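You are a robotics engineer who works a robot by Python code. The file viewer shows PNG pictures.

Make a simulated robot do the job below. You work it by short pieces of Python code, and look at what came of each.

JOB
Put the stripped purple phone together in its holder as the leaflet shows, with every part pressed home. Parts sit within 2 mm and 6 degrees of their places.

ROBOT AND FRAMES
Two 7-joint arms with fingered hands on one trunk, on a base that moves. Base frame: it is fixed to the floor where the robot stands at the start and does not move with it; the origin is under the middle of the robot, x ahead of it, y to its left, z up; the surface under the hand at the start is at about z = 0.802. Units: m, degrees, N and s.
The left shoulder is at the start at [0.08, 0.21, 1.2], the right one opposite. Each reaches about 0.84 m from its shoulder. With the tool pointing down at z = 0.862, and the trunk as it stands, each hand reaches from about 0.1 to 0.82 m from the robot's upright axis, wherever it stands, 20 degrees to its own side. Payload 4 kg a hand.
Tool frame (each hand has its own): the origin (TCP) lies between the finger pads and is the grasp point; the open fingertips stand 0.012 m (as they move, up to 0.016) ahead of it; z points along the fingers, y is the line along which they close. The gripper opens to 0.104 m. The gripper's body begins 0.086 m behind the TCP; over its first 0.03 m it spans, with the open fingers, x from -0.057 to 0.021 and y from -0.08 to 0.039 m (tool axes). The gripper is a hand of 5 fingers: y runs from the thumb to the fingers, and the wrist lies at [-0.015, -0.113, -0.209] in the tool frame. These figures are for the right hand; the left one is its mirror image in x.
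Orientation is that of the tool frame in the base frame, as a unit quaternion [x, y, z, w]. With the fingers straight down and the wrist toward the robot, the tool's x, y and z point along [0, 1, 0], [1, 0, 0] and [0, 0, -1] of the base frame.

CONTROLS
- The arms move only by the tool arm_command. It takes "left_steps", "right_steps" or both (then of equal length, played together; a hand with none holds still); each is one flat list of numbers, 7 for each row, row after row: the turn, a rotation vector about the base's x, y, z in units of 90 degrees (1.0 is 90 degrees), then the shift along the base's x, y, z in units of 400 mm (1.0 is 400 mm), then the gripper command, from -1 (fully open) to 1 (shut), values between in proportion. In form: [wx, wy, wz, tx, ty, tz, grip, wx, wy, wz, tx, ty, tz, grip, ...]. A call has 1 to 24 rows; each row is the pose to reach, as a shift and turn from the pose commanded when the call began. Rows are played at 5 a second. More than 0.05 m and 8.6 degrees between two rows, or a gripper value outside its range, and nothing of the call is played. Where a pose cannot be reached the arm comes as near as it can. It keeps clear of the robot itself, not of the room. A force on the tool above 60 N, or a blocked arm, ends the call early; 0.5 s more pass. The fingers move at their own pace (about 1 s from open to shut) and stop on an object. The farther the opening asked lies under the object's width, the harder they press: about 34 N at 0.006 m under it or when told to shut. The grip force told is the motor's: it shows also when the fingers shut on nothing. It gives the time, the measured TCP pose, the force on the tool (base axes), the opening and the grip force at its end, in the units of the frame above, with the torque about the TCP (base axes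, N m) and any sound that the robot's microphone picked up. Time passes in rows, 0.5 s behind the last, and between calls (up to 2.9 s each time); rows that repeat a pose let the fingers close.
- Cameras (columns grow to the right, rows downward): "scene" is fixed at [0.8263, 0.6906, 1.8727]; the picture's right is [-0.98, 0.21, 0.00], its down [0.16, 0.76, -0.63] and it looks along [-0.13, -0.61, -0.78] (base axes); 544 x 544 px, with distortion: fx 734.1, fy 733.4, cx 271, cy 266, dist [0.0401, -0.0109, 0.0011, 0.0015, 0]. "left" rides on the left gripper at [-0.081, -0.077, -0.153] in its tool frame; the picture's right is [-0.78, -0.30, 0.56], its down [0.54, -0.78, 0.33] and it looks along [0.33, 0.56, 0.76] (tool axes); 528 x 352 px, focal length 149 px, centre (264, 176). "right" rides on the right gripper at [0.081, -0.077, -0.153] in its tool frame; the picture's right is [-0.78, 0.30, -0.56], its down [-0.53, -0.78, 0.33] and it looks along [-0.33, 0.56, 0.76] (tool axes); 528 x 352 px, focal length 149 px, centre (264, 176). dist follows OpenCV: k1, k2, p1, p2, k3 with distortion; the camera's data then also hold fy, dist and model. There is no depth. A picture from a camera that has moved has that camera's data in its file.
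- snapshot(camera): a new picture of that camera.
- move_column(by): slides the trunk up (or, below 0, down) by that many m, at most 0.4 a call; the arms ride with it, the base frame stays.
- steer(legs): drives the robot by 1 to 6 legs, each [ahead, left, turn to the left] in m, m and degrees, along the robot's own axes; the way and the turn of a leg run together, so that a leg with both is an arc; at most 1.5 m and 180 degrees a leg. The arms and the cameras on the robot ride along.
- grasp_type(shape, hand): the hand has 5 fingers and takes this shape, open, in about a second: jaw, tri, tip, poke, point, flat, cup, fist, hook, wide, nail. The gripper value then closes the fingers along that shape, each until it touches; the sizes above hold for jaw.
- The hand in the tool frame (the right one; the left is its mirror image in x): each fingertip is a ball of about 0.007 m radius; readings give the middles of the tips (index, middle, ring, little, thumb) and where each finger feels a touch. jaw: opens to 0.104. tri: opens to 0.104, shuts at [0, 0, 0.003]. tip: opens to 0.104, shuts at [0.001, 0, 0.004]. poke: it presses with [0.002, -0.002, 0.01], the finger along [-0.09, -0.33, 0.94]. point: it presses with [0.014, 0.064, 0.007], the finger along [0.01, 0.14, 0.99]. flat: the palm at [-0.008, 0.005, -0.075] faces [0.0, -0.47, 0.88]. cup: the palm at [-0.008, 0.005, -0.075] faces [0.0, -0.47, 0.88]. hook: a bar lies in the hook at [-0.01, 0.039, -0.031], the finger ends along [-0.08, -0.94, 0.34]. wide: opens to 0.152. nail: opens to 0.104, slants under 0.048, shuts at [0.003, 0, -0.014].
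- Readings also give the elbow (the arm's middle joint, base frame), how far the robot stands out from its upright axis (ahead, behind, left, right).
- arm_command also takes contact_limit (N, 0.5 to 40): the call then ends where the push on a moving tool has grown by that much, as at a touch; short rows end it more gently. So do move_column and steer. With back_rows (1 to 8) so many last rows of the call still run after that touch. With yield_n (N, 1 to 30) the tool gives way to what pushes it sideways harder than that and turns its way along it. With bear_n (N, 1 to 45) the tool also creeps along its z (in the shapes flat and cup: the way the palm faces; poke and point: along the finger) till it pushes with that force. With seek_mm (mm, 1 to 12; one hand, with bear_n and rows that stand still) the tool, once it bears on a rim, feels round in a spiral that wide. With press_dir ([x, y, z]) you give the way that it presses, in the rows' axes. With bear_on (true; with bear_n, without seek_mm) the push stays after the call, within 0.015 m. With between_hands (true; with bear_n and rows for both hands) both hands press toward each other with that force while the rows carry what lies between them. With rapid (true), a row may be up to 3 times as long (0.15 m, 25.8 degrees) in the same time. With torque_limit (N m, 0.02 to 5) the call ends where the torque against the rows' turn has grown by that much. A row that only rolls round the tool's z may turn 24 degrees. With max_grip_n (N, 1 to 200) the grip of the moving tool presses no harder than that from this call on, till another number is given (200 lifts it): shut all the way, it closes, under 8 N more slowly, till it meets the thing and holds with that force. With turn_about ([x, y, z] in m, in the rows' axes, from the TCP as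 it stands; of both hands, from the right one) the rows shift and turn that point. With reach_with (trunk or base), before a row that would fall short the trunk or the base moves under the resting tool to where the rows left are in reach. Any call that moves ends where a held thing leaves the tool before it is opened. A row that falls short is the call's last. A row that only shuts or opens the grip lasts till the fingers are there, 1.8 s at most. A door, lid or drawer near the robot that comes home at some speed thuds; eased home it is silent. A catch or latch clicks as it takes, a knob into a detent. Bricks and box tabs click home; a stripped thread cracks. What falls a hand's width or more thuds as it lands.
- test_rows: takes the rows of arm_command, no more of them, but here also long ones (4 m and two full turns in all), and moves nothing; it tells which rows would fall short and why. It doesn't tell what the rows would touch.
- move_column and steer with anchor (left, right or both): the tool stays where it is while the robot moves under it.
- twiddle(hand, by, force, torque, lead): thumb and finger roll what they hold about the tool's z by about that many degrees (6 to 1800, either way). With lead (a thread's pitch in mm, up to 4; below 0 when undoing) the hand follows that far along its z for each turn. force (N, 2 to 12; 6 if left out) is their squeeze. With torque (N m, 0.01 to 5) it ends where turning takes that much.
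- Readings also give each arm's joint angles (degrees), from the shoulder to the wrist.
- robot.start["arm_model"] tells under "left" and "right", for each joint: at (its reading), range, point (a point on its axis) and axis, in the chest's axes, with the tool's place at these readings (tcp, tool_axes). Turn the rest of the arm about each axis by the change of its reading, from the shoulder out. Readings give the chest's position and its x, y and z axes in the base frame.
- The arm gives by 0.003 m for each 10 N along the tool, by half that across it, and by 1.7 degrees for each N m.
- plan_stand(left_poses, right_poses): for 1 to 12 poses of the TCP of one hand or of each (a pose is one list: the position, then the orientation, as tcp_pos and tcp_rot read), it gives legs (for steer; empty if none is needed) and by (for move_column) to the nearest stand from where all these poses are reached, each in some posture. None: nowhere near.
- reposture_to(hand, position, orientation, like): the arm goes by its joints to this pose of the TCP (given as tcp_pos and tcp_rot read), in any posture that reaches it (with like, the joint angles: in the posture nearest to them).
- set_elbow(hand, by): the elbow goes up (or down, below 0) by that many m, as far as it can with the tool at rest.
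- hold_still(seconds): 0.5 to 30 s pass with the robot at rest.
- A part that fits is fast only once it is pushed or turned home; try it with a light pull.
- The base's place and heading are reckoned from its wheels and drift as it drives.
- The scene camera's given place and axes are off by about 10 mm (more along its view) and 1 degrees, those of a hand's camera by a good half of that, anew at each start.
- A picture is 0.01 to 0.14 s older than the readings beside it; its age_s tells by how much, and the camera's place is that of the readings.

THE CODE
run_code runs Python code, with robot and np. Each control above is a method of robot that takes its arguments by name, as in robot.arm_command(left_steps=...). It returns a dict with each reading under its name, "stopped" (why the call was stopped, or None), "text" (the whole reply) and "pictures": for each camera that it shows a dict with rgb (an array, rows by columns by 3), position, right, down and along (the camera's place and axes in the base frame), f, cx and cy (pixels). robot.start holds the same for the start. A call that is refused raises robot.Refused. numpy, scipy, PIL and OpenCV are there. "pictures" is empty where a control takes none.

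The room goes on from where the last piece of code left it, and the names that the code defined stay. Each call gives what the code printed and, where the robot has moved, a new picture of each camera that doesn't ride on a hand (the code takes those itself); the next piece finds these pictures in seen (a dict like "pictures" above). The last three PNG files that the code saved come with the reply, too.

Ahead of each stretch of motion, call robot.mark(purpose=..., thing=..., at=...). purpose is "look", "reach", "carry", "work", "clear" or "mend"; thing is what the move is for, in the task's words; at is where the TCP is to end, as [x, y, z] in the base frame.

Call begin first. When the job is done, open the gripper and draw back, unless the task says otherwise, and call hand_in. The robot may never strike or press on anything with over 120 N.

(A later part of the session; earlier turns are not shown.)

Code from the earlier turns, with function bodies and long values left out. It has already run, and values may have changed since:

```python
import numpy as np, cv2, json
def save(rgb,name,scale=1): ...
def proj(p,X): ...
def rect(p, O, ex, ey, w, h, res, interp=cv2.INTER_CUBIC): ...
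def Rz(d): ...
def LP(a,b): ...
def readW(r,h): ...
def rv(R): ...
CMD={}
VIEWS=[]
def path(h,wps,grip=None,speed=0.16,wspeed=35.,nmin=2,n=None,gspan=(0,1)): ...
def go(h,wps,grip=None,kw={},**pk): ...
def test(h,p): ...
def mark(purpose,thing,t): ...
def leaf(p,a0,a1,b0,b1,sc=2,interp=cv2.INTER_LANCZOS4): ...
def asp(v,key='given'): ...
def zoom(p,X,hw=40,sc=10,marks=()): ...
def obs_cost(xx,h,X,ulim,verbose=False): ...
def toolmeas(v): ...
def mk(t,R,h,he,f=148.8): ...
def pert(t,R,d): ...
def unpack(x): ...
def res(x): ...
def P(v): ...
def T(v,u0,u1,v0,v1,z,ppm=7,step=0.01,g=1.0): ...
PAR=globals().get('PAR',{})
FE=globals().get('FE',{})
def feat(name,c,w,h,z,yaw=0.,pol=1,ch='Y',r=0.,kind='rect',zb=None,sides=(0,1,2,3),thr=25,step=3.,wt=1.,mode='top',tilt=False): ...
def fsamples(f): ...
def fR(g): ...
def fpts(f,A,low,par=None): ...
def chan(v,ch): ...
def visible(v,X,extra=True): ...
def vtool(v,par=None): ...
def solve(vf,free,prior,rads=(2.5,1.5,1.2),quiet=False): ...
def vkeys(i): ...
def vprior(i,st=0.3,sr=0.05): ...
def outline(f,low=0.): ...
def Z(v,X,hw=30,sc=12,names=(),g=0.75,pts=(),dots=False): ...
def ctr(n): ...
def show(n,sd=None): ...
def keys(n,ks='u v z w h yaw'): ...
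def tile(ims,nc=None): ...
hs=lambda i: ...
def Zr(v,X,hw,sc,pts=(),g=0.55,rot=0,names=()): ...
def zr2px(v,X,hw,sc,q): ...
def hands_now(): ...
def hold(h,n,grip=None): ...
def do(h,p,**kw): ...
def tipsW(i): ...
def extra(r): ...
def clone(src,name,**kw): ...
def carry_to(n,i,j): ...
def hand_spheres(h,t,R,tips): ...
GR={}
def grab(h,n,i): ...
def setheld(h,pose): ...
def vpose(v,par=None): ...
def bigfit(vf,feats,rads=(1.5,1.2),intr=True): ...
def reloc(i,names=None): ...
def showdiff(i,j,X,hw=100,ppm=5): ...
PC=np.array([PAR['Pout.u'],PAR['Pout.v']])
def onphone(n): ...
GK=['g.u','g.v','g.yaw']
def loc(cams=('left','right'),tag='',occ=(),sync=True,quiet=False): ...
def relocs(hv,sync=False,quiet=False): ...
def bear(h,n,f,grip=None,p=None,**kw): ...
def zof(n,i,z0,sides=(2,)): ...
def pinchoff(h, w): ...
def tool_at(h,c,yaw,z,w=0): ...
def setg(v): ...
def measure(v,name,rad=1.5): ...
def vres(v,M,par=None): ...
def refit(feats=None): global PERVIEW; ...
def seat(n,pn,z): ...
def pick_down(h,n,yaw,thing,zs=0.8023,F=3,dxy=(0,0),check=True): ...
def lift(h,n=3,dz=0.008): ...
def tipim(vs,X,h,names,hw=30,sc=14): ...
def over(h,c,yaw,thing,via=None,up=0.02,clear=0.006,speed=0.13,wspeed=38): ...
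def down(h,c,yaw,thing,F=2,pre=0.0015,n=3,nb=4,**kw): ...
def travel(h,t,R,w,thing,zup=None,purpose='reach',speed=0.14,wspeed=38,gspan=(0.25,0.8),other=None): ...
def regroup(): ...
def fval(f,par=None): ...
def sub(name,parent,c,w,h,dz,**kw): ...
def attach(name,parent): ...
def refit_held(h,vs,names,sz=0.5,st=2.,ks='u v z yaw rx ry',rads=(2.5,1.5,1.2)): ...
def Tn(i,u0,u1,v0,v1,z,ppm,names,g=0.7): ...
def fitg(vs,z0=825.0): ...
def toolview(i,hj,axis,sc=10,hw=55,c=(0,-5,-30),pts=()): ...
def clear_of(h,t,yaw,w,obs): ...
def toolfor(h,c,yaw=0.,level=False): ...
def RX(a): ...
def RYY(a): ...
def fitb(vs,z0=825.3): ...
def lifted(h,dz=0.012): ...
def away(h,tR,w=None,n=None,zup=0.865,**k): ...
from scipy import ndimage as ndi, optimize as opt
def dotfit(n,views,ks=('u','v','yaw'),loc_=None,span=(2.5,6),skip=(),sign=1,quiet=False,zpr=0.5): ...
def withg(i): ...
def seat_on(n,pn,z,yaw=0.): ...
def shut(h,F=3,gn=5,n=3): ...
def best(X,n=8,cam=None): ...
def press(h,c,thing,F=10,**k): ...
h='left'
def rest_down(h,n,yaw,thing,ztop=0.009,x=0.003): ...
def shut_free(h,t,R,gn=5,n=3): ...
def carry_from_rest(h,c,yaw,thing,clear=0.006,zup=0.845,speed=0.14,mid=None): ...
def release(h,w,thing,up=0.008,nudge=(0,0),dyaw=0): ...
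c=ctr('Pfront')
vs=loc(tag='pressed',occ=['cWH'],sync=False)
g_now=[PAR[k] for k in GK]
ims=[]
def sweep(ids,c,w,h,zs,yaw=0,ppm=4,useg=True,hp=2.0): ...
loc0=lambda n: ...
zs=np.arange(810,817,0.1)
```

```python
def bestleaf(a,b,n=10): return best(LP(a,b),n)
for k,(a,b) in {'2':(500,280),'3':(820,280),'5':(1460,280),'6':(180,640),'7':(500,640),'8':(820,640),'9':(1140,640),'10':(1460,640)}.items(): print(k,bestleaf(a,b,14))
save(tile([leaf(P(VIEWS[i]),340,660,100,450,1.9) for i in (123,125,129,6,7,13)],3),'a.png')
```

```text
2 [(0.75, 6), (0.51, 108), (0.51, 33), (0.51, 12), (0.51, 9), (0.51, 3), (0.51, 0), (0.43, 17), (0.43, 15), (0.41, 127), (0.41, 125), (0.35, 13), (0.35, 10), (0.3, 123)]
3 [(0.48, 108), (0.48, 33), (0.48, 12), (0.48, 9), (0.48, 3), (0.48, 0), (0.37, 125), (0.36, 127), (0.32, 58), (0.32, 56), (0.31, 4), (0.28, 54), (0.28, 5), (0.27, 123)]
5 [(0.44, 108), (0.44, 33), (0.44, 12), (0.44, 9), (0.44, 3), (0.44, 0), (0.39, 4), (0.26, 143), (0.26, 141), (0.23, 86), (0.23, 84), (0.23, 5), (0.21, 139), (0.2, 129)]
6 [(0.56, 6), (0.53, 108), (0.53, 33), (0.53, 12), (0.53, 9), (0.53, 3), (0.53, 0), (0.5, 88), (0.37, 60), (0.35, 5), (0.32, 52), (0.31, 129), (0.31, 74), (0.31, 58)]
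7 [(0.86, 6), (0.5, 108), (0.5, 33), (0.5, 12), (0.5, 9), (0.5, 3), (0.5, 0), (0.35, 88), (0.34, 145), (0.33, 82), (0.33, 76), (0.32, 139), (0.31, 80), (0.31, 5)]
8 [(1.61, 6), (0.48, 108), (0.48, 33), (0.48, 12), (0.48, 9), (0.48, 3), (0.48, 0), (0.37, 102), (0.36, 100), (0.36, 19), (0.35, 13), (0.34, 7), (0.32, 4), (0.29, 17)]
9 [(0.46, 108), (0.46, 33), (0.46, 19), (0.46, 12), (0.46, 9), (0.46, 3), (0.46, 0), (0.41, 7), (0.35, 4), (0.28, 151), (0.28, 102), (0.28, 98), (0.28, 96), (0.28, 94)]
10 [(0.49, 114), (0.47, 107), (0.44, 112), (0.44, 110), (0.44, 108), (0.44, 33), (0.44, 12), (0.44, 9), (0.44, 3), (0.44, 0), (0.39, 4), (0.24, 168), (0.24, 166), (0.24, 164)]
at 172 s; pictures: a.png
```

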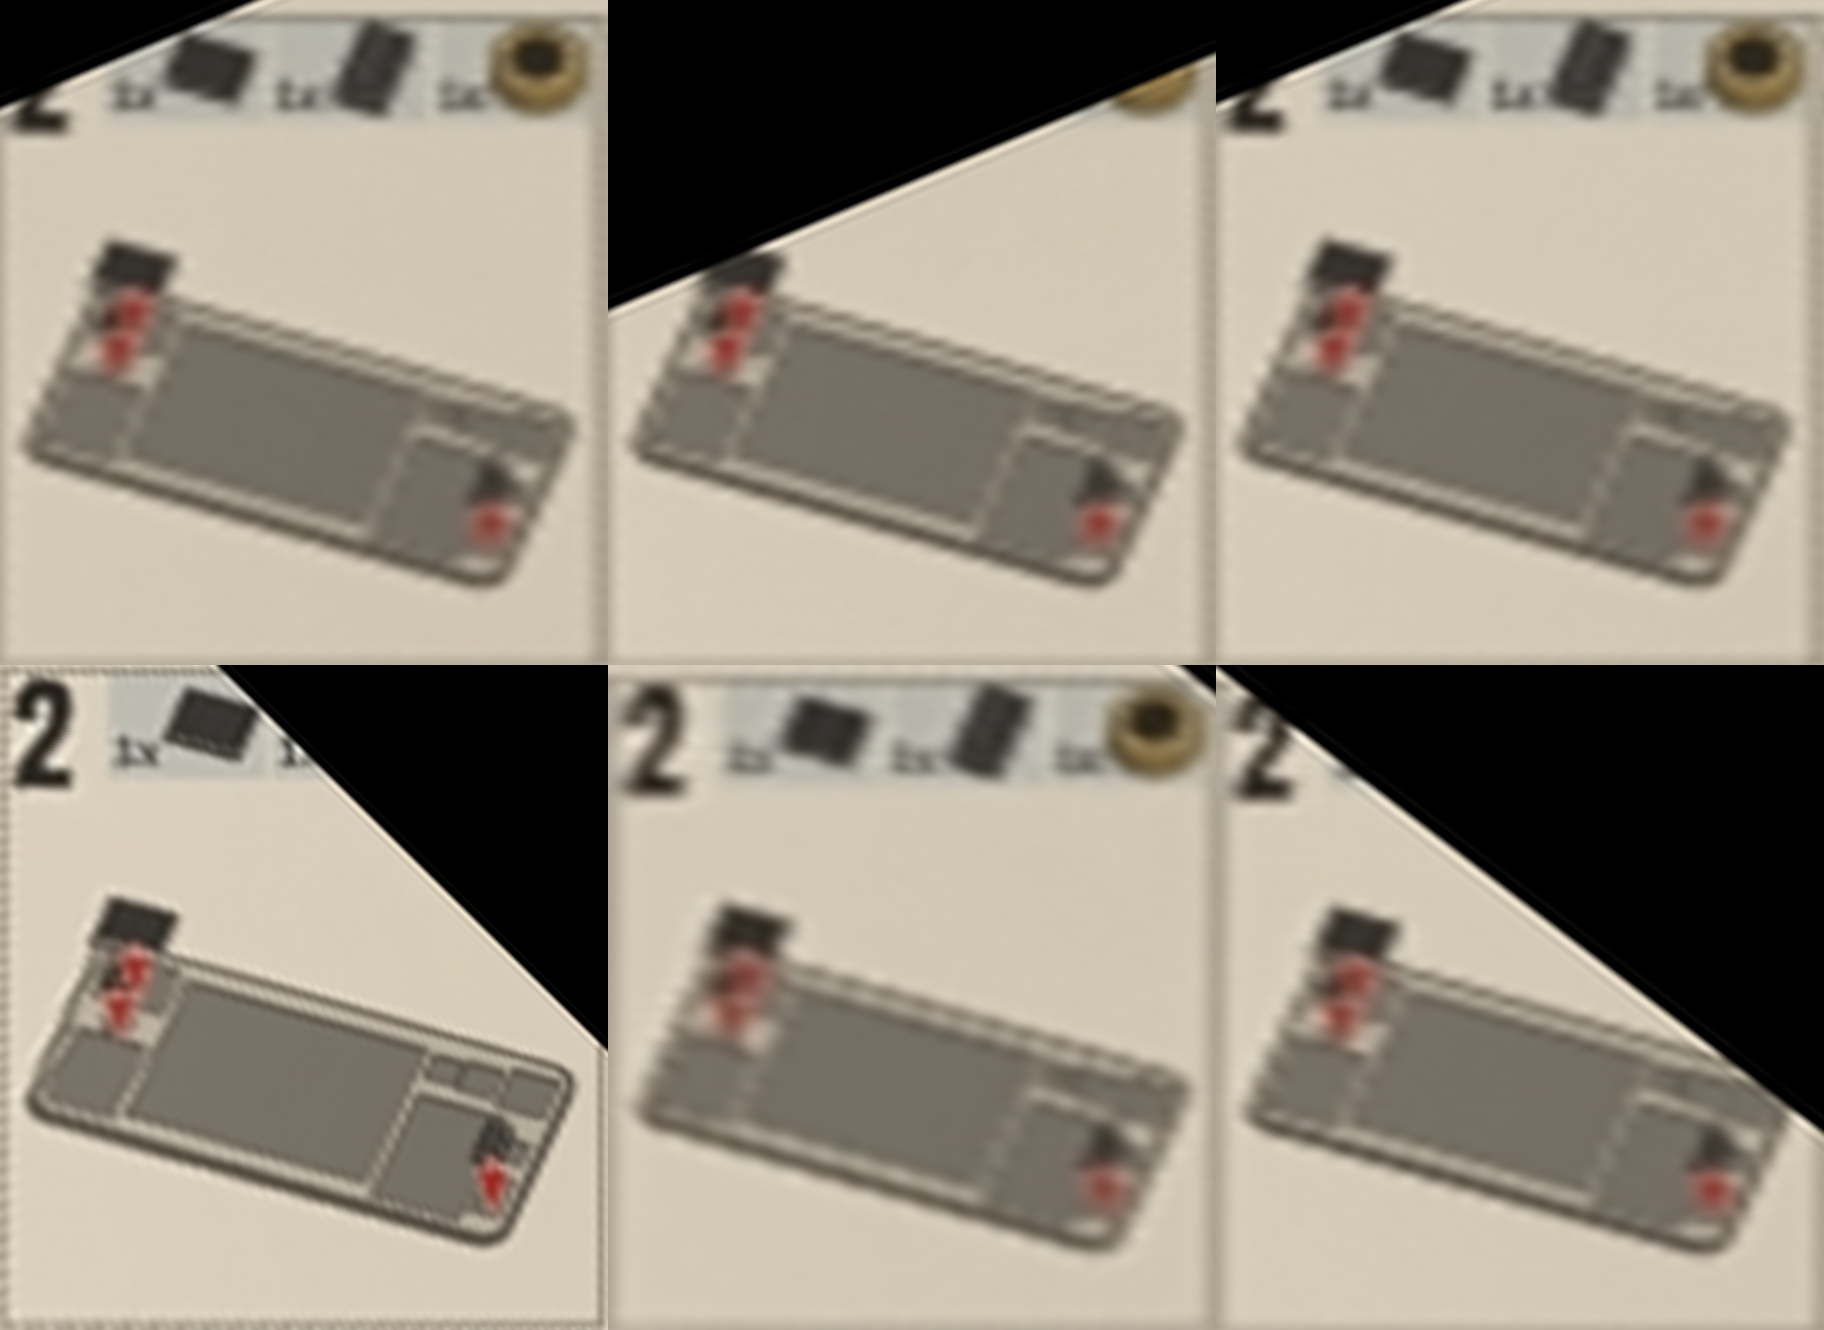

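```python
feat('cB',(62.6,121.9),15.8,15.8,805.6,24,pol=1,ch='Y',thr=8,step=2,mode='top')
sub('cBl','cB',(0,0),11.2,11.2,0.8,kind='circ',pol=-1,ch='Y',thr=15,step=1.5)
sd=solve({i:['cB','cBl'] for i in (86,82,88,84)}|{i:['cBl'] for i in (58,52,106,78,122)},keys('cB','u v z w h yaw')+keys('cBl','z w'),{'cB.z':(805.2,0.5)},(2.5,1.5,1.2)); show('cB',sd); print(PAR['cBl.z'],PAR['cBl.w'])
yaw=PAR['cB.yaw']; t,R=tool_at(h,ctr('cB'),yaw,0.812)
t0,R0=CMD[h]; test(h,path(h,[(np.r_[t0[:2],0.84],R0),(t,R)]))
r=travel(h,t,R,0.025,'the large rear camera',zup=0.85,speed=0.16)
vs=loc(tag='cB_hover')
sd=solve({vs[0]:['cB','cBl']},keys('cB','u v yaw'),{'cB.yaw':(yaw,0.5)},(2,1.2)); show('cB',sd)
sd=solve({vs[1]:['cWl']},keys('cWH','v z'),{},(2,1.2)); show('cWH',sd); show('Pfront')
save(tile([T(VIEWS[vs[0]],.01,.12,.06,.17,.804,8,g=0.7),Zr(vs[1],ctr('cWH'),22,20,names=['cWH'])]),'a.png')
```

```text
fit {86: (51, 0.07), 82: (51, 0.12), 88: (51, 0.12), 84: (51, 0.09), 58: (15, 0.95), 52: (23, 0.12), 106: (23, 0.05), 78: (10, 0.15), 122: (22, 0.11)}
cB u=62.41±0.03 v=122.12±0.04 w=14.98±0.05 h=14.76±0.06 z=806.58±0.24 yaw=23.45±0.24 t=0.00
1.4178113359688498 11.412880457512628
every row is in reach
left fingertips at the last pose, as now bent (base frame): [[0.877, 0.108, 0.828], [0.876, 0.122, 0.869], [0.881, 0.138, 0.876], [0.886, 0.149, 0.882], [0.868, 0.113, 0.829]]
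[174.3] left read [ 59.2 122.1 812.2] [-0.1 -0.1 23.3] cmd [ 60.1 122.  812. ] [-0.  -0.  23.4] F [-0.2  0.2  0. ] w 0.0247 gf 0.1 stopped None {}
view 169 left: tool [ 59.43 121.98 812.75] [-0.07 -0.13 23.26] minus cmd [-0.65  0.    0.75] d [ 0.2  -0.47  1.1   0.   -0.03  0.01] n 121 res 0.1
view 170 right: tool [478.63 159.17 867.71] [-0.25  0.19 33.05] minus cmd [-0.49  0.    0.13] d [-0.01  0.08 -0.63 -0.02 -0.13 -0.05] n 467 res 0.07
phone shift [-0.38 -0.12 -0.23]
fit {169: (45, 0.17)}
cB u=62.42±0.12 v=122.39±0.12 w=14.98 h=14.76 z=806.58 yaw=23.42±0.48 t=0.00
fit {170: (13, 0.22)}
cWH u=323.47 v=72.56±0.19 w=8.90 h=8.90 z=825.48±0.28 yaw=-0.07 t=0.00
Pfront u=323.47 v=72.53 w=9.59 h=9.68 z=824.10 yaw=-0.07 t=0.00
at 174 s; pictures: scene, a.png
```

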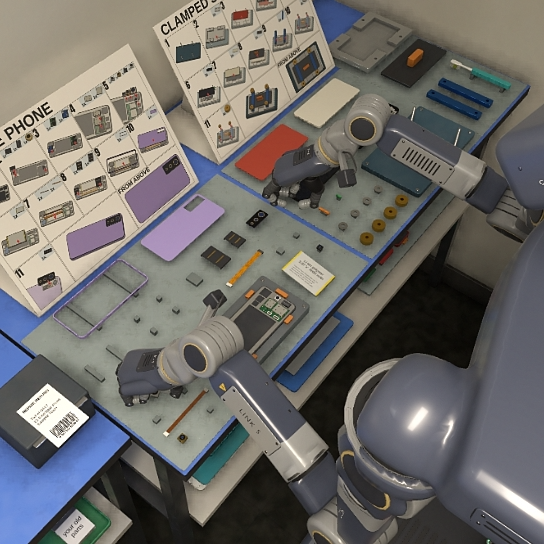

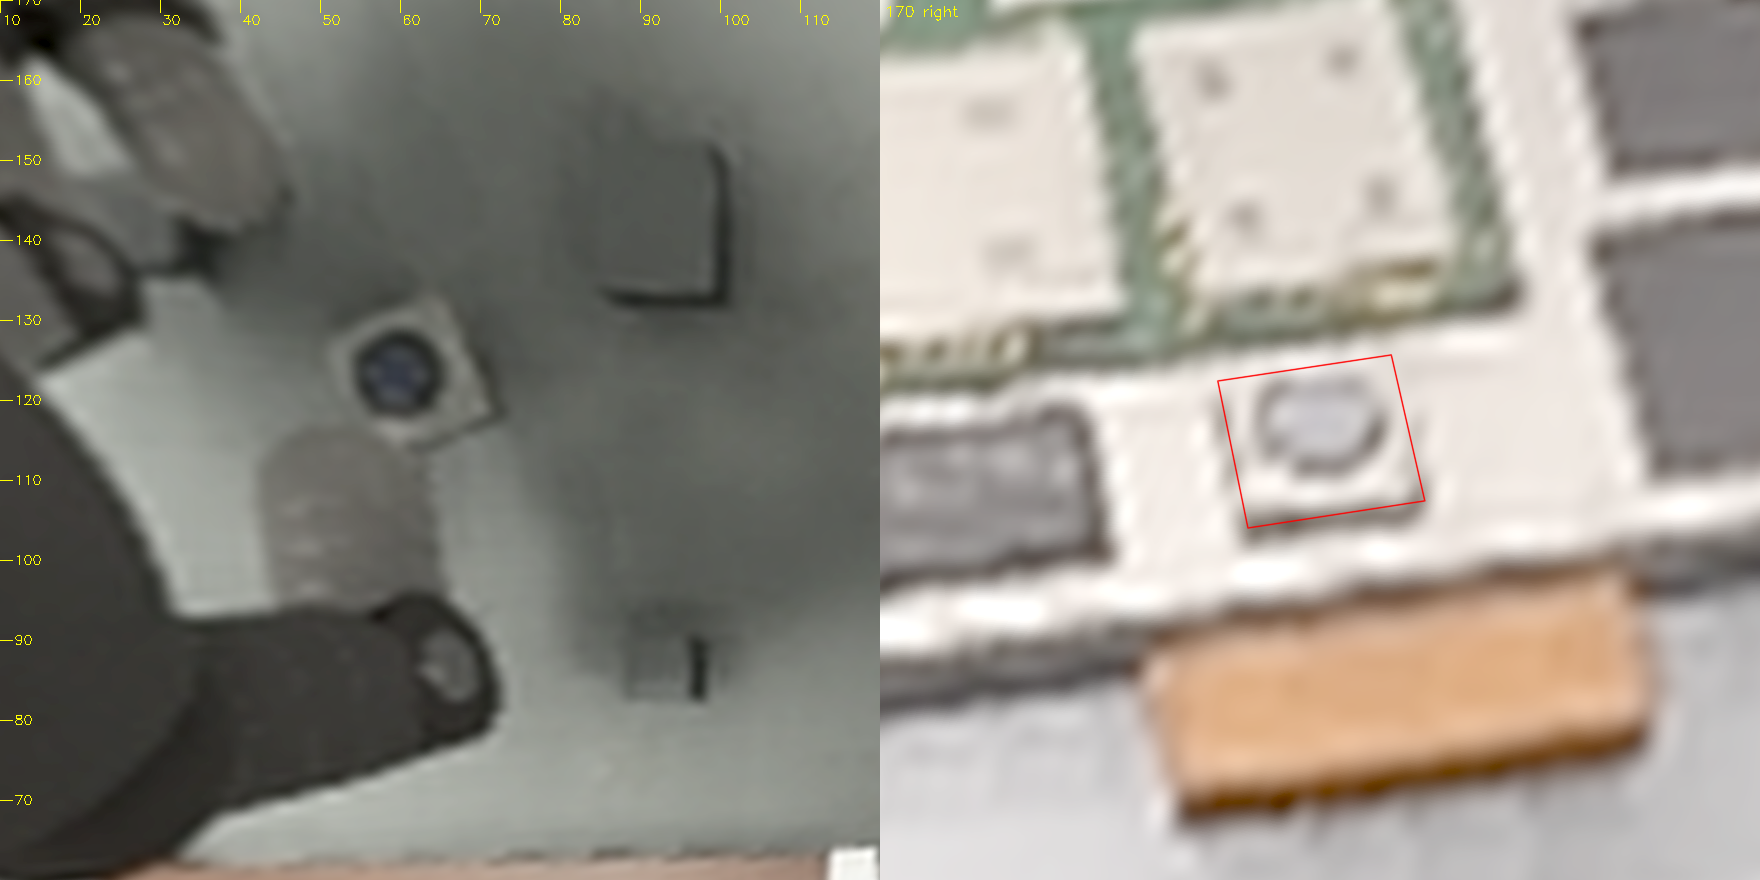

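```python
seat_on('cWH','Pfront',825.5); attach('cWl','cWH')
PAR['cB.w']=PAR['cB.h']=15.6
vs=pick_down(h,'cB',PAR['cB.yaw'],'the large rear camera')
sd=solve({vs[0]:['cBl']},keys('cB','u v'),{},(2,1.2)); show('cB',sd)
t1,R1=vtool(VIEWS[vs[0]]); e=(ctr('cB')-t1)@R1*1000; print(e.round(1))
if abs(e[0]+2.2)<2.5 and abs(e[1])<3.5 and t1[2]<0.7962:
    r=shut(h,3)
    vs=loc(tag='cB_shut',sync=False); clone('cB','cBH'); attach('cBl','cBH')
    sd=solve({vs[0]:['cBl','cBH']},keys('cBH','u v yaw'),{'cBH.yaw':(PAR['cB.yaw'],2)},(2.5,1.5,1.2)); show('cBH',sd); grab(h,'cBH',vs[0])
    im0=Zr(vs[0],ctr('cBH'),22,19,names=['cBH','cBl'])
    mark('carry','the large rear camera',toolfor(h,ctr('PcL')+[0,0,0.004],0)[0])
    r=lift(h,3)
    setheld(h,readW(r,h)); vs=loc(tag='cB_lift',occ=['cBH']); setheld(h,vtool(VIEWS[vs[0]]))
    sd=solve({vs[0]:['cBl','cBH']},keys('cBH','u v yaw'),{'cBH.yaw':(PAR['cB.yaw'],2)},(2.5,1.5,1.2)); show('cBH',sd); grab(h,'cBH',vs[0])
    save(tile([im0,Zr(vs[0],ctr('cBH'),22,19,names=['cBH','cBl'])]),'a.png')
else: save(Zr(vs[0],ctr('cB'),35,12,names=['cB']),'a.png')
```

```text
[176.3] left read [ 60.2 122.3 794.4] [ 0.1 -0.  23.9] cmd [ 60.1 122.2 800. ] [ 0.  -0.  23.4] F [0.2 0.6 2.9] w 0.0251 gf 0.0 stopped None {'left_mean force': [-0.07, -0.11, 1.69], 'left_touch': [[-0.0063, 0.0149, -0.007], None, None, None, [-0.0021, -0.0196, -0.0068]], 'right_mean force': [-0.02, -0.22, 0.0]}
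view 171 left: tool [ 60.73 122.9  794.38] [ 0.11 -0.14 23.77] minus cmd [0.64 0.66 0.93] d [ 0.5  -0.04 -0.04  0.03 -0.07 -0.1 ] n 109 res 0.11
view 172 right: tool [478.98 158.98 867.61] [-0.2   0.21 33.04] minus cmd [ 0.35 -0.19 -0.1 ] d [ 0.04 -0.03 -0.58  0.02 -0.1  -0.05] n 459 res 0.07
phone shift [-0.4  -0.12 -0.24]
part in tool frame [ -1.4  -1.1 -12.2] tips [-0.0017, 0.0187, -0.0137] [-0.002, -0.0194, -0.015]
fit {171: (23, 0.09)}
cB u=62.10±0.16 v=122.22±0.15 w=15.60 h=15.60 z=806.58 yaw=23.42 t=0.00
[ -1.   -1.2 -12.2]
[177.4] left read [ 60.  122.5 794. ] [ 0.   0.  23.9] cmd [ 60.1 122.2 793.4] [ 0.  -0.  23.4] F [-0.3  0.9  1.4] w 0.0142 gf 5.1 stopped None {'left_mean force': [0.61, -0.52, 2.84], 'left_touch': [[-0.0037, 0.0111, -0.0093], None, None, None, [-0.0028, -0.0086, -0.0136]], 'right_mean force': [0.23, 0.19, 0.04]}
[-0.0029, 0.013, -0.0147] [-0.0014, -0.0153, -0.0165]
view 173 left: tool [ 60.48 122.99 793.91] [ 2.000e-02 -1.400e-01  2.379e+01] minus cmd [0.4  0.75 0.11] d [ 0.44 -0.06 -0.07  0.04 -0.09 -0.08] n 112 res 0.13
view 174 right: tool [478.9  159.13 867.52] [-0.23  0.21 33.04] minus cmd [ 0.27 -0.03 -0.19] d [ 0.02  0.07 -0.67 -0.01 -0.1  -0.05] n 467 res 0.07
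phone shift [-0.41 -0.13 -0.24]
fit {173: (33, 0.14)}
cBH u=61.84±0.13 v=123.26±0.18 w=15.60 h=15.60 z=806.58 yaw=23.81±1.47 t=0.00
in hand [ -1.39  -0.3  -12.67] yaw 0.03
[178.5] left read [ 59.4 122.  816.8] [-0.1  0.  23.9] cmd [ 60.1 122.2 817.8] [ 0.  -0.  23.4] F [ 0.4  0.2 -0.1] w 0.0117 gf 4.9 stopped None {'left_touch': [[-0.0015, 0.0067, -0.0102], None, None, None, [-0.0019, -0.0084, -0.0107]]}
[-0.0037, 0.0117, -0.0141] [-0.0034, -0.0137, -0.0143]
view 175 left: tool [ 59.71 122.45 816.11] [-0.1  -0.03 23.8 ] minus cmd [-0.37  0.2  -1.69] d [-0.27  0.42 -0.33  0.01 -0.01 -0.06] n 122 res 0.11
view 176 right: tool [478.87 159.18 867.56] [-0.23  0.21 33.05] minus cmd [ 0.23  0.02 -0.15] d [ 0.06  0.06 -0.67 -0.   -0.11 -0.04] n 468 res 0.07
phone shift [-0.36 -0.13 -0.23]
fit {175: (15, 0.34)}
cBH u=60.96±0.30 v=123.37±0.29 w=15.60 h=15.60 z=828.78 yaw=23.43±1.90 t=0.00 rx=-0.09 ry=0.13
in hand [ -1.51   0.32 -12.67] yaw -0.36
at 179 s; pictures: scene, a.png
```

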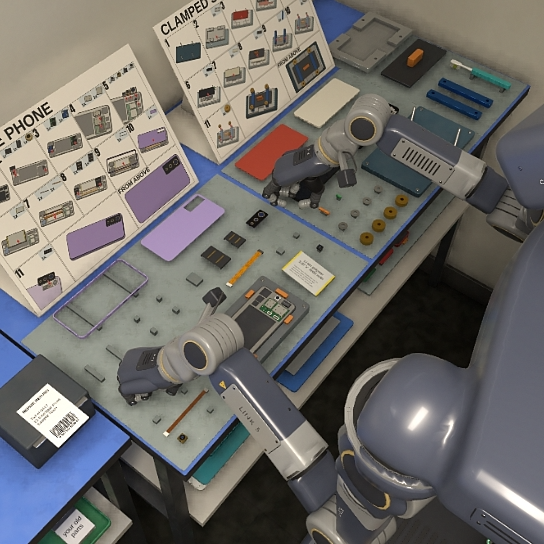

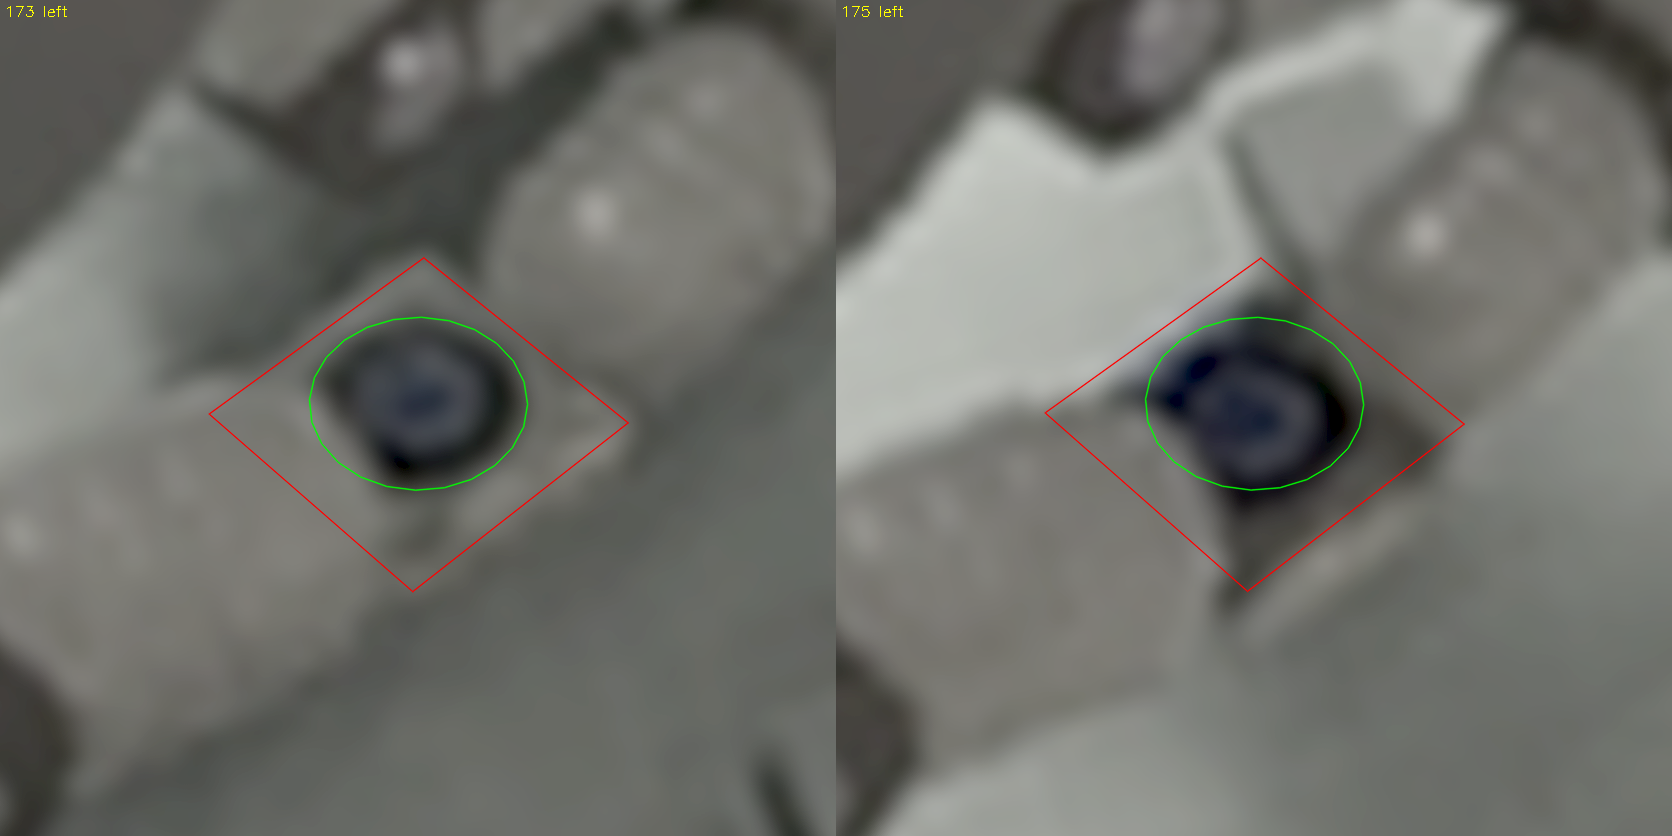

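```python
GR[h]=('cBH',np.array([-0.0018,-0.0008,-0.0108]),GR[h][2])
c=ctr('PcL'); c[2]=0.8288; yw=fval(FE['PcL'])['yaw']
vs=over(h,c,yw,'the large rear camera',speed=0.14); show('PcL')
save(tile([Zr(i,ctr('cBH'),22,19,names=['cBH','cBl','PcL']) for i in vs]),'a.png')
save(tile([Zr(i,ctr('cBH'),22,19) for i in vs]),'b.png')
```

```text
[181.0] left read [319.3  98.8 823.1] [-0.1  0.1  0.2] cmd [318.4  97.3 824. ] [0.  0.  0.3] F [-0.1  0.5 -0.1] w 0.0117 gf 4.8 stopped None {'left_touch': [[-0.0011, 0.0069, -0.0096], None, None, None, [-0.0025, -0.0086, -0.0106]]}
view 177 left: tool [319.86  97.65 822.73] [0.12 0.23 0.11] minus cmd [ 1.46  0.34 -1.27] d [ 0.17 -0.61 -0.44  0.14  0.08  0.02] n 390 res 0.08
view 178 right: tool [479.24 159.23 867.4 ] [-0.23  0.24 33.08] minus cmd [ 0.37  0.05 -0.17] d [ 0.03  0.08 -0.68 -0.   -0.09 -0.01] n 222 res 0.08
phone shift [-0.36 -0.17 -0.24]
cBH u=321.70 v=96.83 w=15.60 h=15.60 z=833.52 yaw=-0.25 t=0.00 rx=0.12 ry=0.37
PcL u=320.21 v=96.47 w=16.59 h=16.65 z=824.10 yaw=-0.08 t=0.00
at 181 s; pictures: scene, a.png, b.png
```

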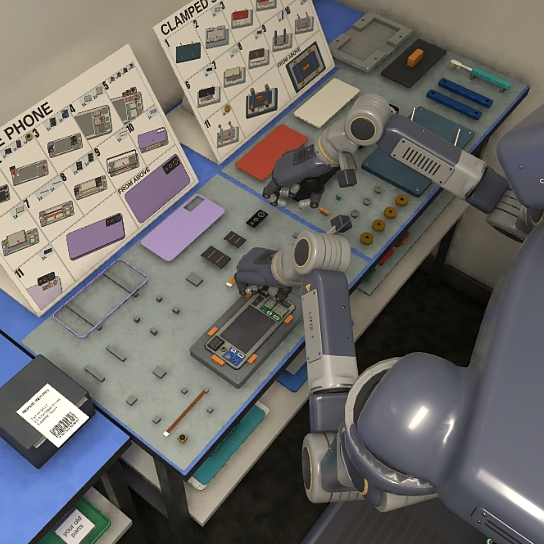

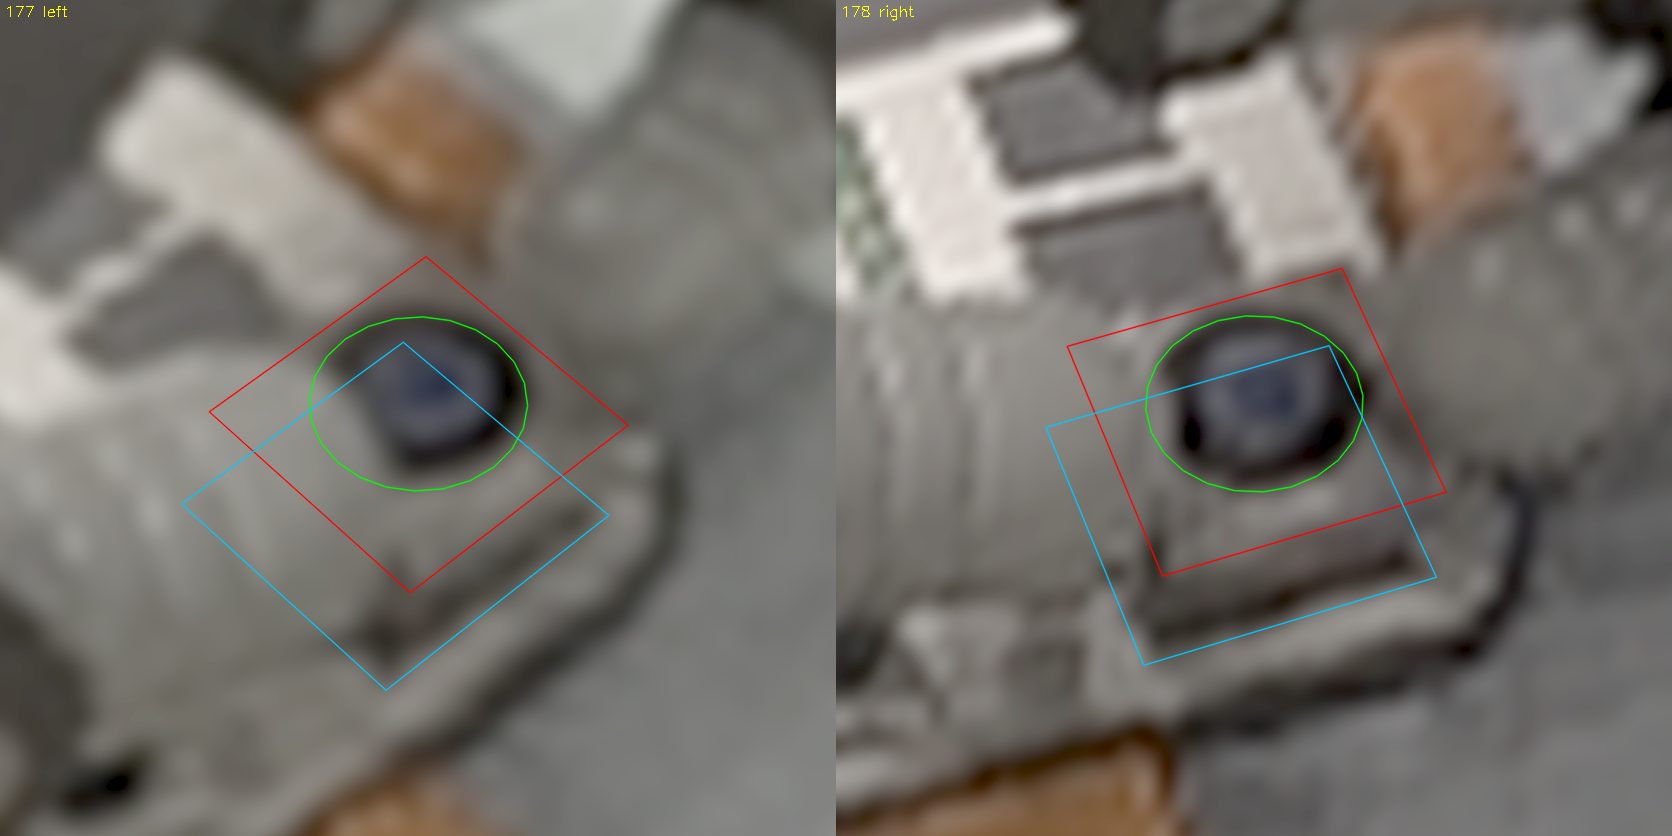

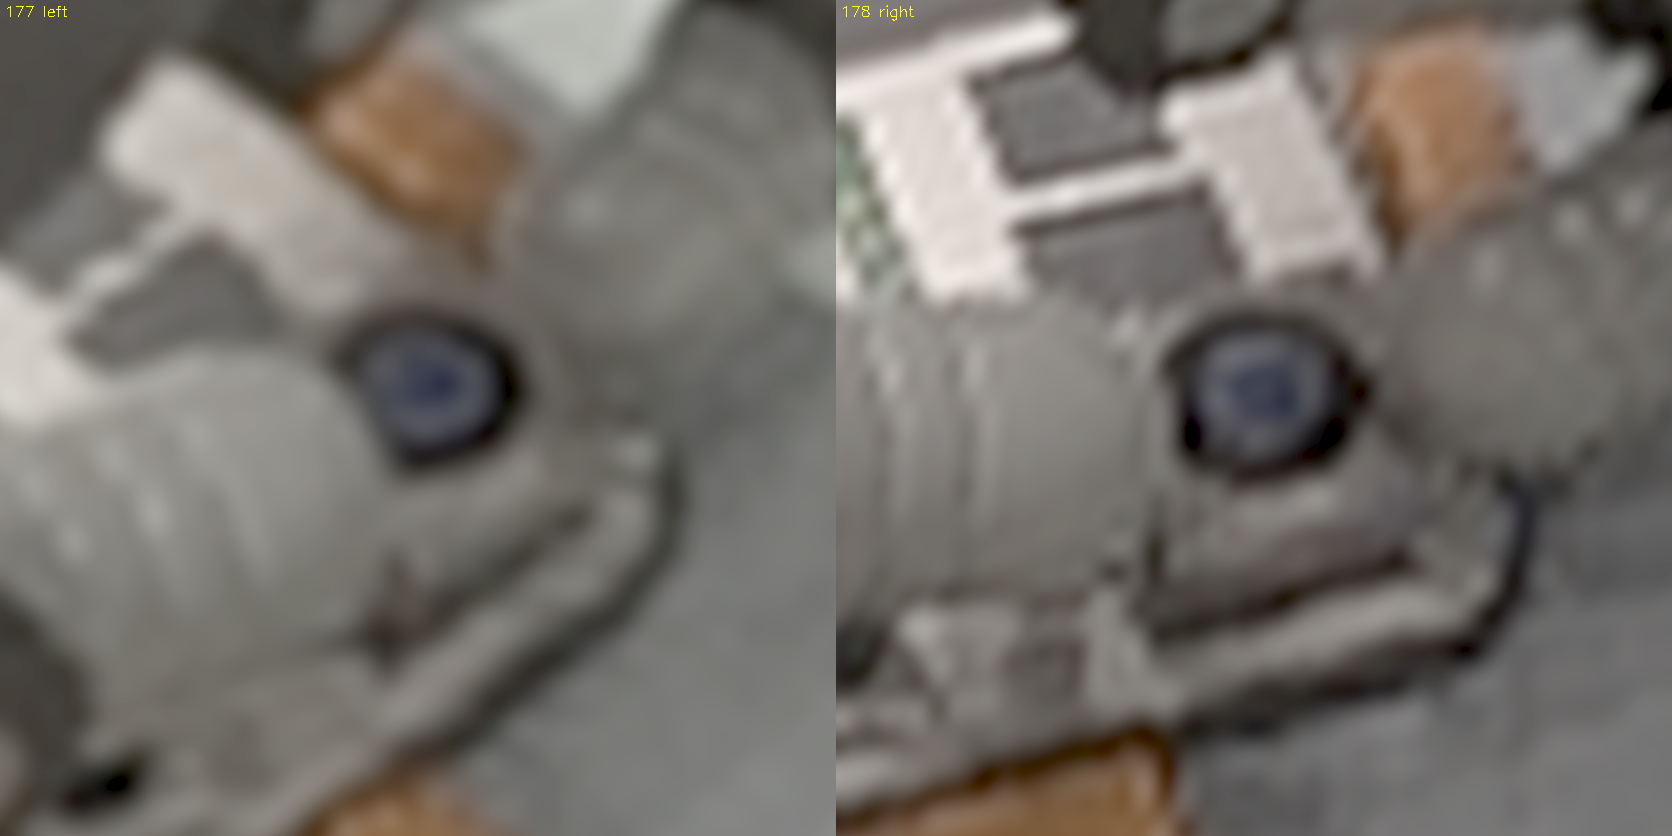

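```python
def bluepix(i,X,rad):
    v=VIEWS[i]; p=v['pose']; X=np.array(X); rgb=P(v)['rgb'].astype(float)
    for it in range(4):
        k=np.arange(-rad,rad+1e-6,0.0002); U,V=np.meshgrid(k,k); m=U**2+V**2<=rad**2
        Q=X+np.c_[U[m],V[m],0*U[m]]; q=proj(p,Q); s=ndi.map_coordinates(rgb[...,2]-rgb[...,0],[q[:,1],q[:,0]],order=3)
        w=np.maximum(s-(0.5*s.max()+0.5*np.percentile(s,10)),0); X=(Q*w[:,None]).sum(0)/w.sum()
    return X
def tri(ids,X,rad,zs=0.002,f=bluepix,extra_=None):
    A=[];b=[]
    for i in ids:
        Y=f(i,X,rad); o=VIEWS[i]['pose']['position']; d=(Y-o)/np.linalg.norm(Y-o); M=np.eye(3)-np.outer(d,d); A.append(M/0.0002); b.append(M@o/0.0002)
    A.append([[0,0,1/zs]]); b.append([X[2]/zs])
    if extra_: A.append([extra_[0]/extra_[2]]); b.append([extra_[1]/extra_[2]])
    A=np.vstack(A); b=np.concatenate(b); x=np.linalg.lstsq(A,b,rcond=None)[0]; return x,np.sqrt(np.diag(np.linalg.inv(A.T@A)))
x,s=tri([86,82,52,106,122,169,171],ctr('cB')+[0,0,.0014],0.005); print('on mat',(x*1000).round(2),(s*1000).round(2)); LZ={'cBH':x[2]-ctr('cB')[2]}
def lensfit(n,ids,rad,zs=0.001,z=None,ycon=None):
    X=ctr(n)+[0,0,LZ[n]]
    if z is not None: X[2]=z+LZ[n]
    ex=None
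    if ycon is not None:
        t,R=vtool(VIEWS[ycon[0]]); ex=(R[:,1],R[:,1]@t+ycon[1],0.0004)
    x,s=tri(ids,X,rad,zs,extra_=ex); d=(x-[0,0,LZ[n]]-ctr(n))*1000
    for k,a in zip('uvz',d): PAR[FE[n]['k'][k]]+=a
    print(n,(ctr(n)*1000).round(2),'±',(s*1000).round(2))
lensfit('cBH',vs,0.005,ycon=(vs[0],-0.0009)); grab(h,'cBH',vs[0])
c=ctr('PcL'); c[2]=0.8286
vs=down(h,c,yw,'the large rear camera',F=1.5)
lensfit('cBH',vs,0.005,ycon=(vs[0],-0.0009)); show('PcL')
save(tile([Zr(i,ctr('cBH'),22,19,names=['cBH','cBl','PcL']) for i in vs]),'a.png')
```

```text
on mat [ 62.41 122.06 808.63] [0.09 0.1  0.24]
cBH [322.46  96.89 834.64] ± [0.39 0.24 0.58]
in hand [ -2.56  -0.74 -11.92] yaw -0.36
[182.6] left read [316.3  97.7 819.2] [-0.1 -0.3  0.5] cmd [317.6  97.2 818.2] [-0.  -0.   0.3] F [0.5 0.9 2.4] w 0.0116 gf 5.3 stopped None {'left_mean force': [-0.27, -0.4, 1.88], 'left_touch': [[-0.0011, 0.0066, -0.0088], None, None, None, [-0.0019, -0.0116, -0.0097]], 'right_mean force': [0.21, 0.12, -0.16]}
[-0.0047, 0.0127, -0.0139] [-0.0034, -0.0137, -0.0143]
view 179 left: tool [317.53  97.23 817.63] [-0.02 -0.3   0.47] minus cmd [-0.12  0.04 -0.87] d [ 0.14 -1.09 -0.77  0.07  0.04  0.  ] n 374 res 0.08
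view 180 right: tool [479.23 159.16 867.4 ] [-0.21  0.23 33.07] minus cmd [-0.   -0.07  0.01] d [-0.02 -0.13 -0.13 -0.02 -0.07 -0.07] n 218 res 0.08
phone shift [-0.35  0.15 -0.08]
cBH u=320.03 v=96.52 w=15.60 h=15.60 z=829.57 yaw=0.10 t=0.00 rx=-0.01 ry=-0.17
to go [ 0.18 -0.05 -0.97]
cBH [320.67  96.54 830.3 ] ± [0.38 0.24 0.58]
PcL u=320.15 v=96.97 w=16.59 h=16.65 z=824.10 yaw=0.08 t=0.00
at 183 s; pictures: scene, a.png
```

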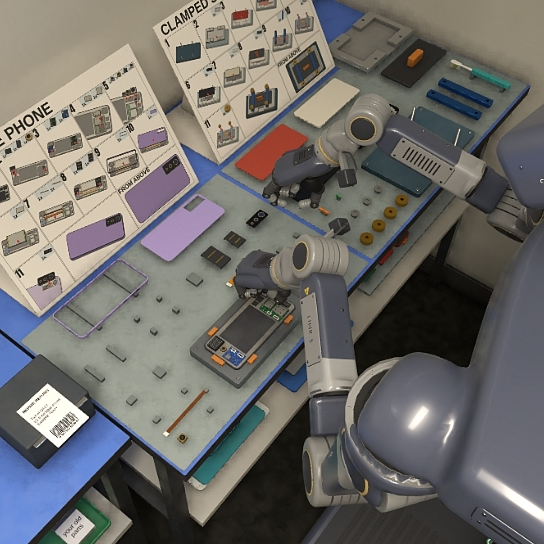

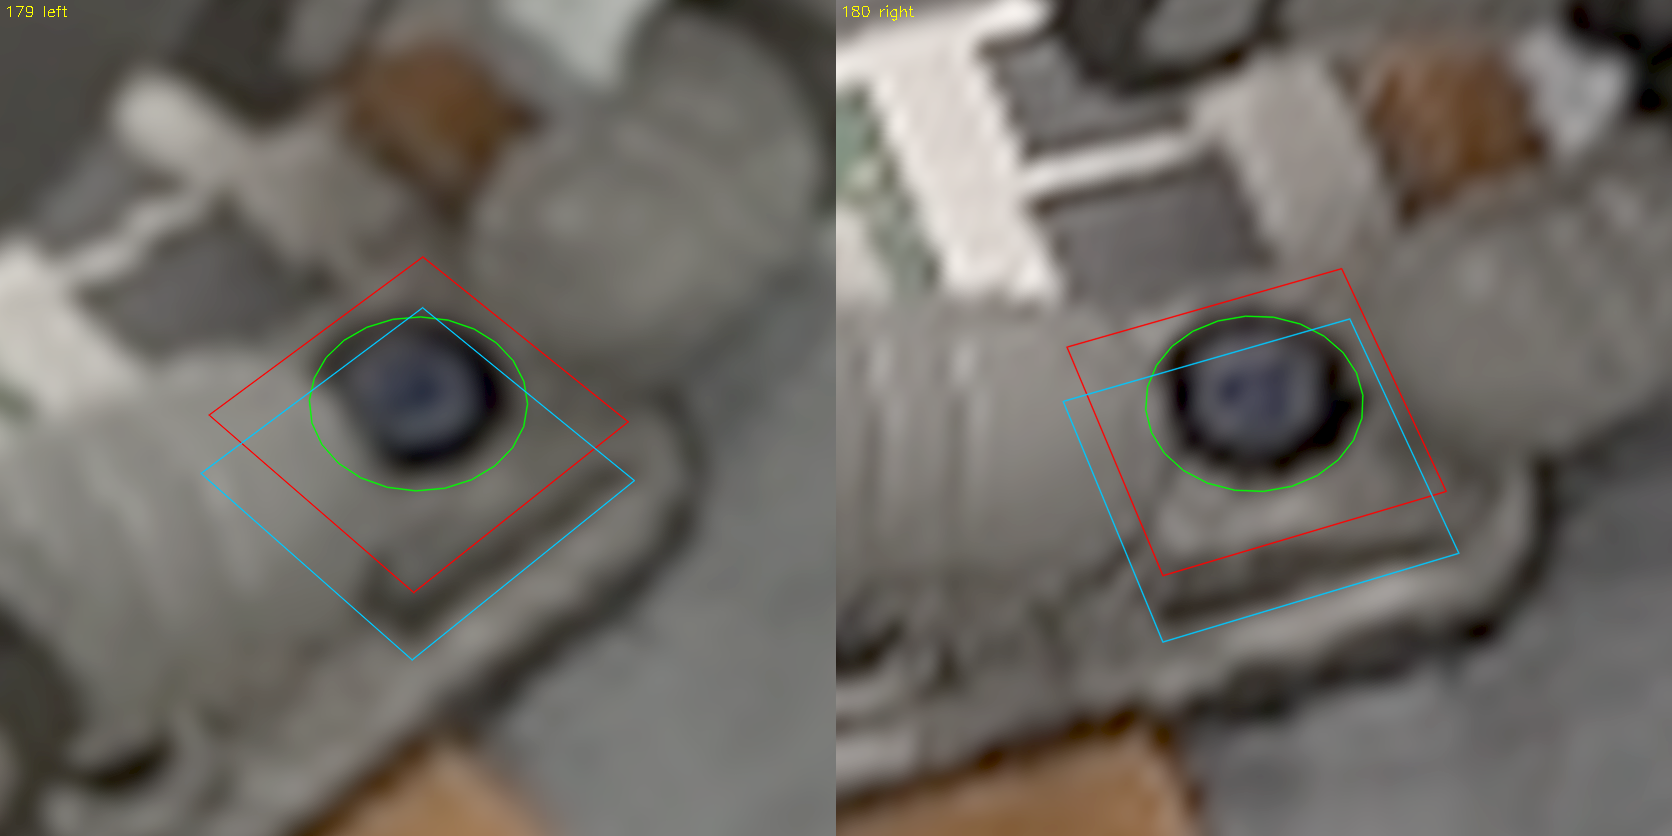

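```python
vs=release(h,0.023,'the large rear camera',up=0.009,nudge=(0,0.3))
PAR['cBH.rx']=PAR['cBH.ry']=0.
lensfit('cBH',vs,0.005,zs=0.0006,z=0.8288); show('PcL')
save(tile([Zr(i,ctr('cBH'),22,19,names=['cBH','cBl','PcL']) for i in vs]),'a.png')
```

```text
[184.7] left read [317.2  97.3 827.5] [-0.  -0.1  0.4] cmd [317.5  97.5 827.5] [-0.  -0.3  0.5] F [-0.3 -0.2 -0.5] w 0.0233 gf 0.0 stopped None {}
view 181 left: tool [317.65  97.41 826.35] [ 0.   -0.27  0.43] minus cmd [ 0.12 -0.12 -1.15] d [ 0.63 -0.34 -0.16  0.06 -0.11  0.06] n 393 res 0.07
view 182 right: tool [479.12 159.21 867.44] [-0.24  0.22 33.07] minus cmd [-0.11 -0.02  0.04] d [-0.02 -0.11 -0.15 -0.04 -0.09 -0.08] n 255 res 0.08
phone shift [-0.27 -0.17 -0.26]
cBH [320.31  96.38 828.72] ± [0.34 0.24 0.51]
PcL u=320.30 v=96.44 w=16.59 h=16.65 z=824.10 yaw=-0.09 t=0.00
at 185 s; pictures: scene, a.png
```

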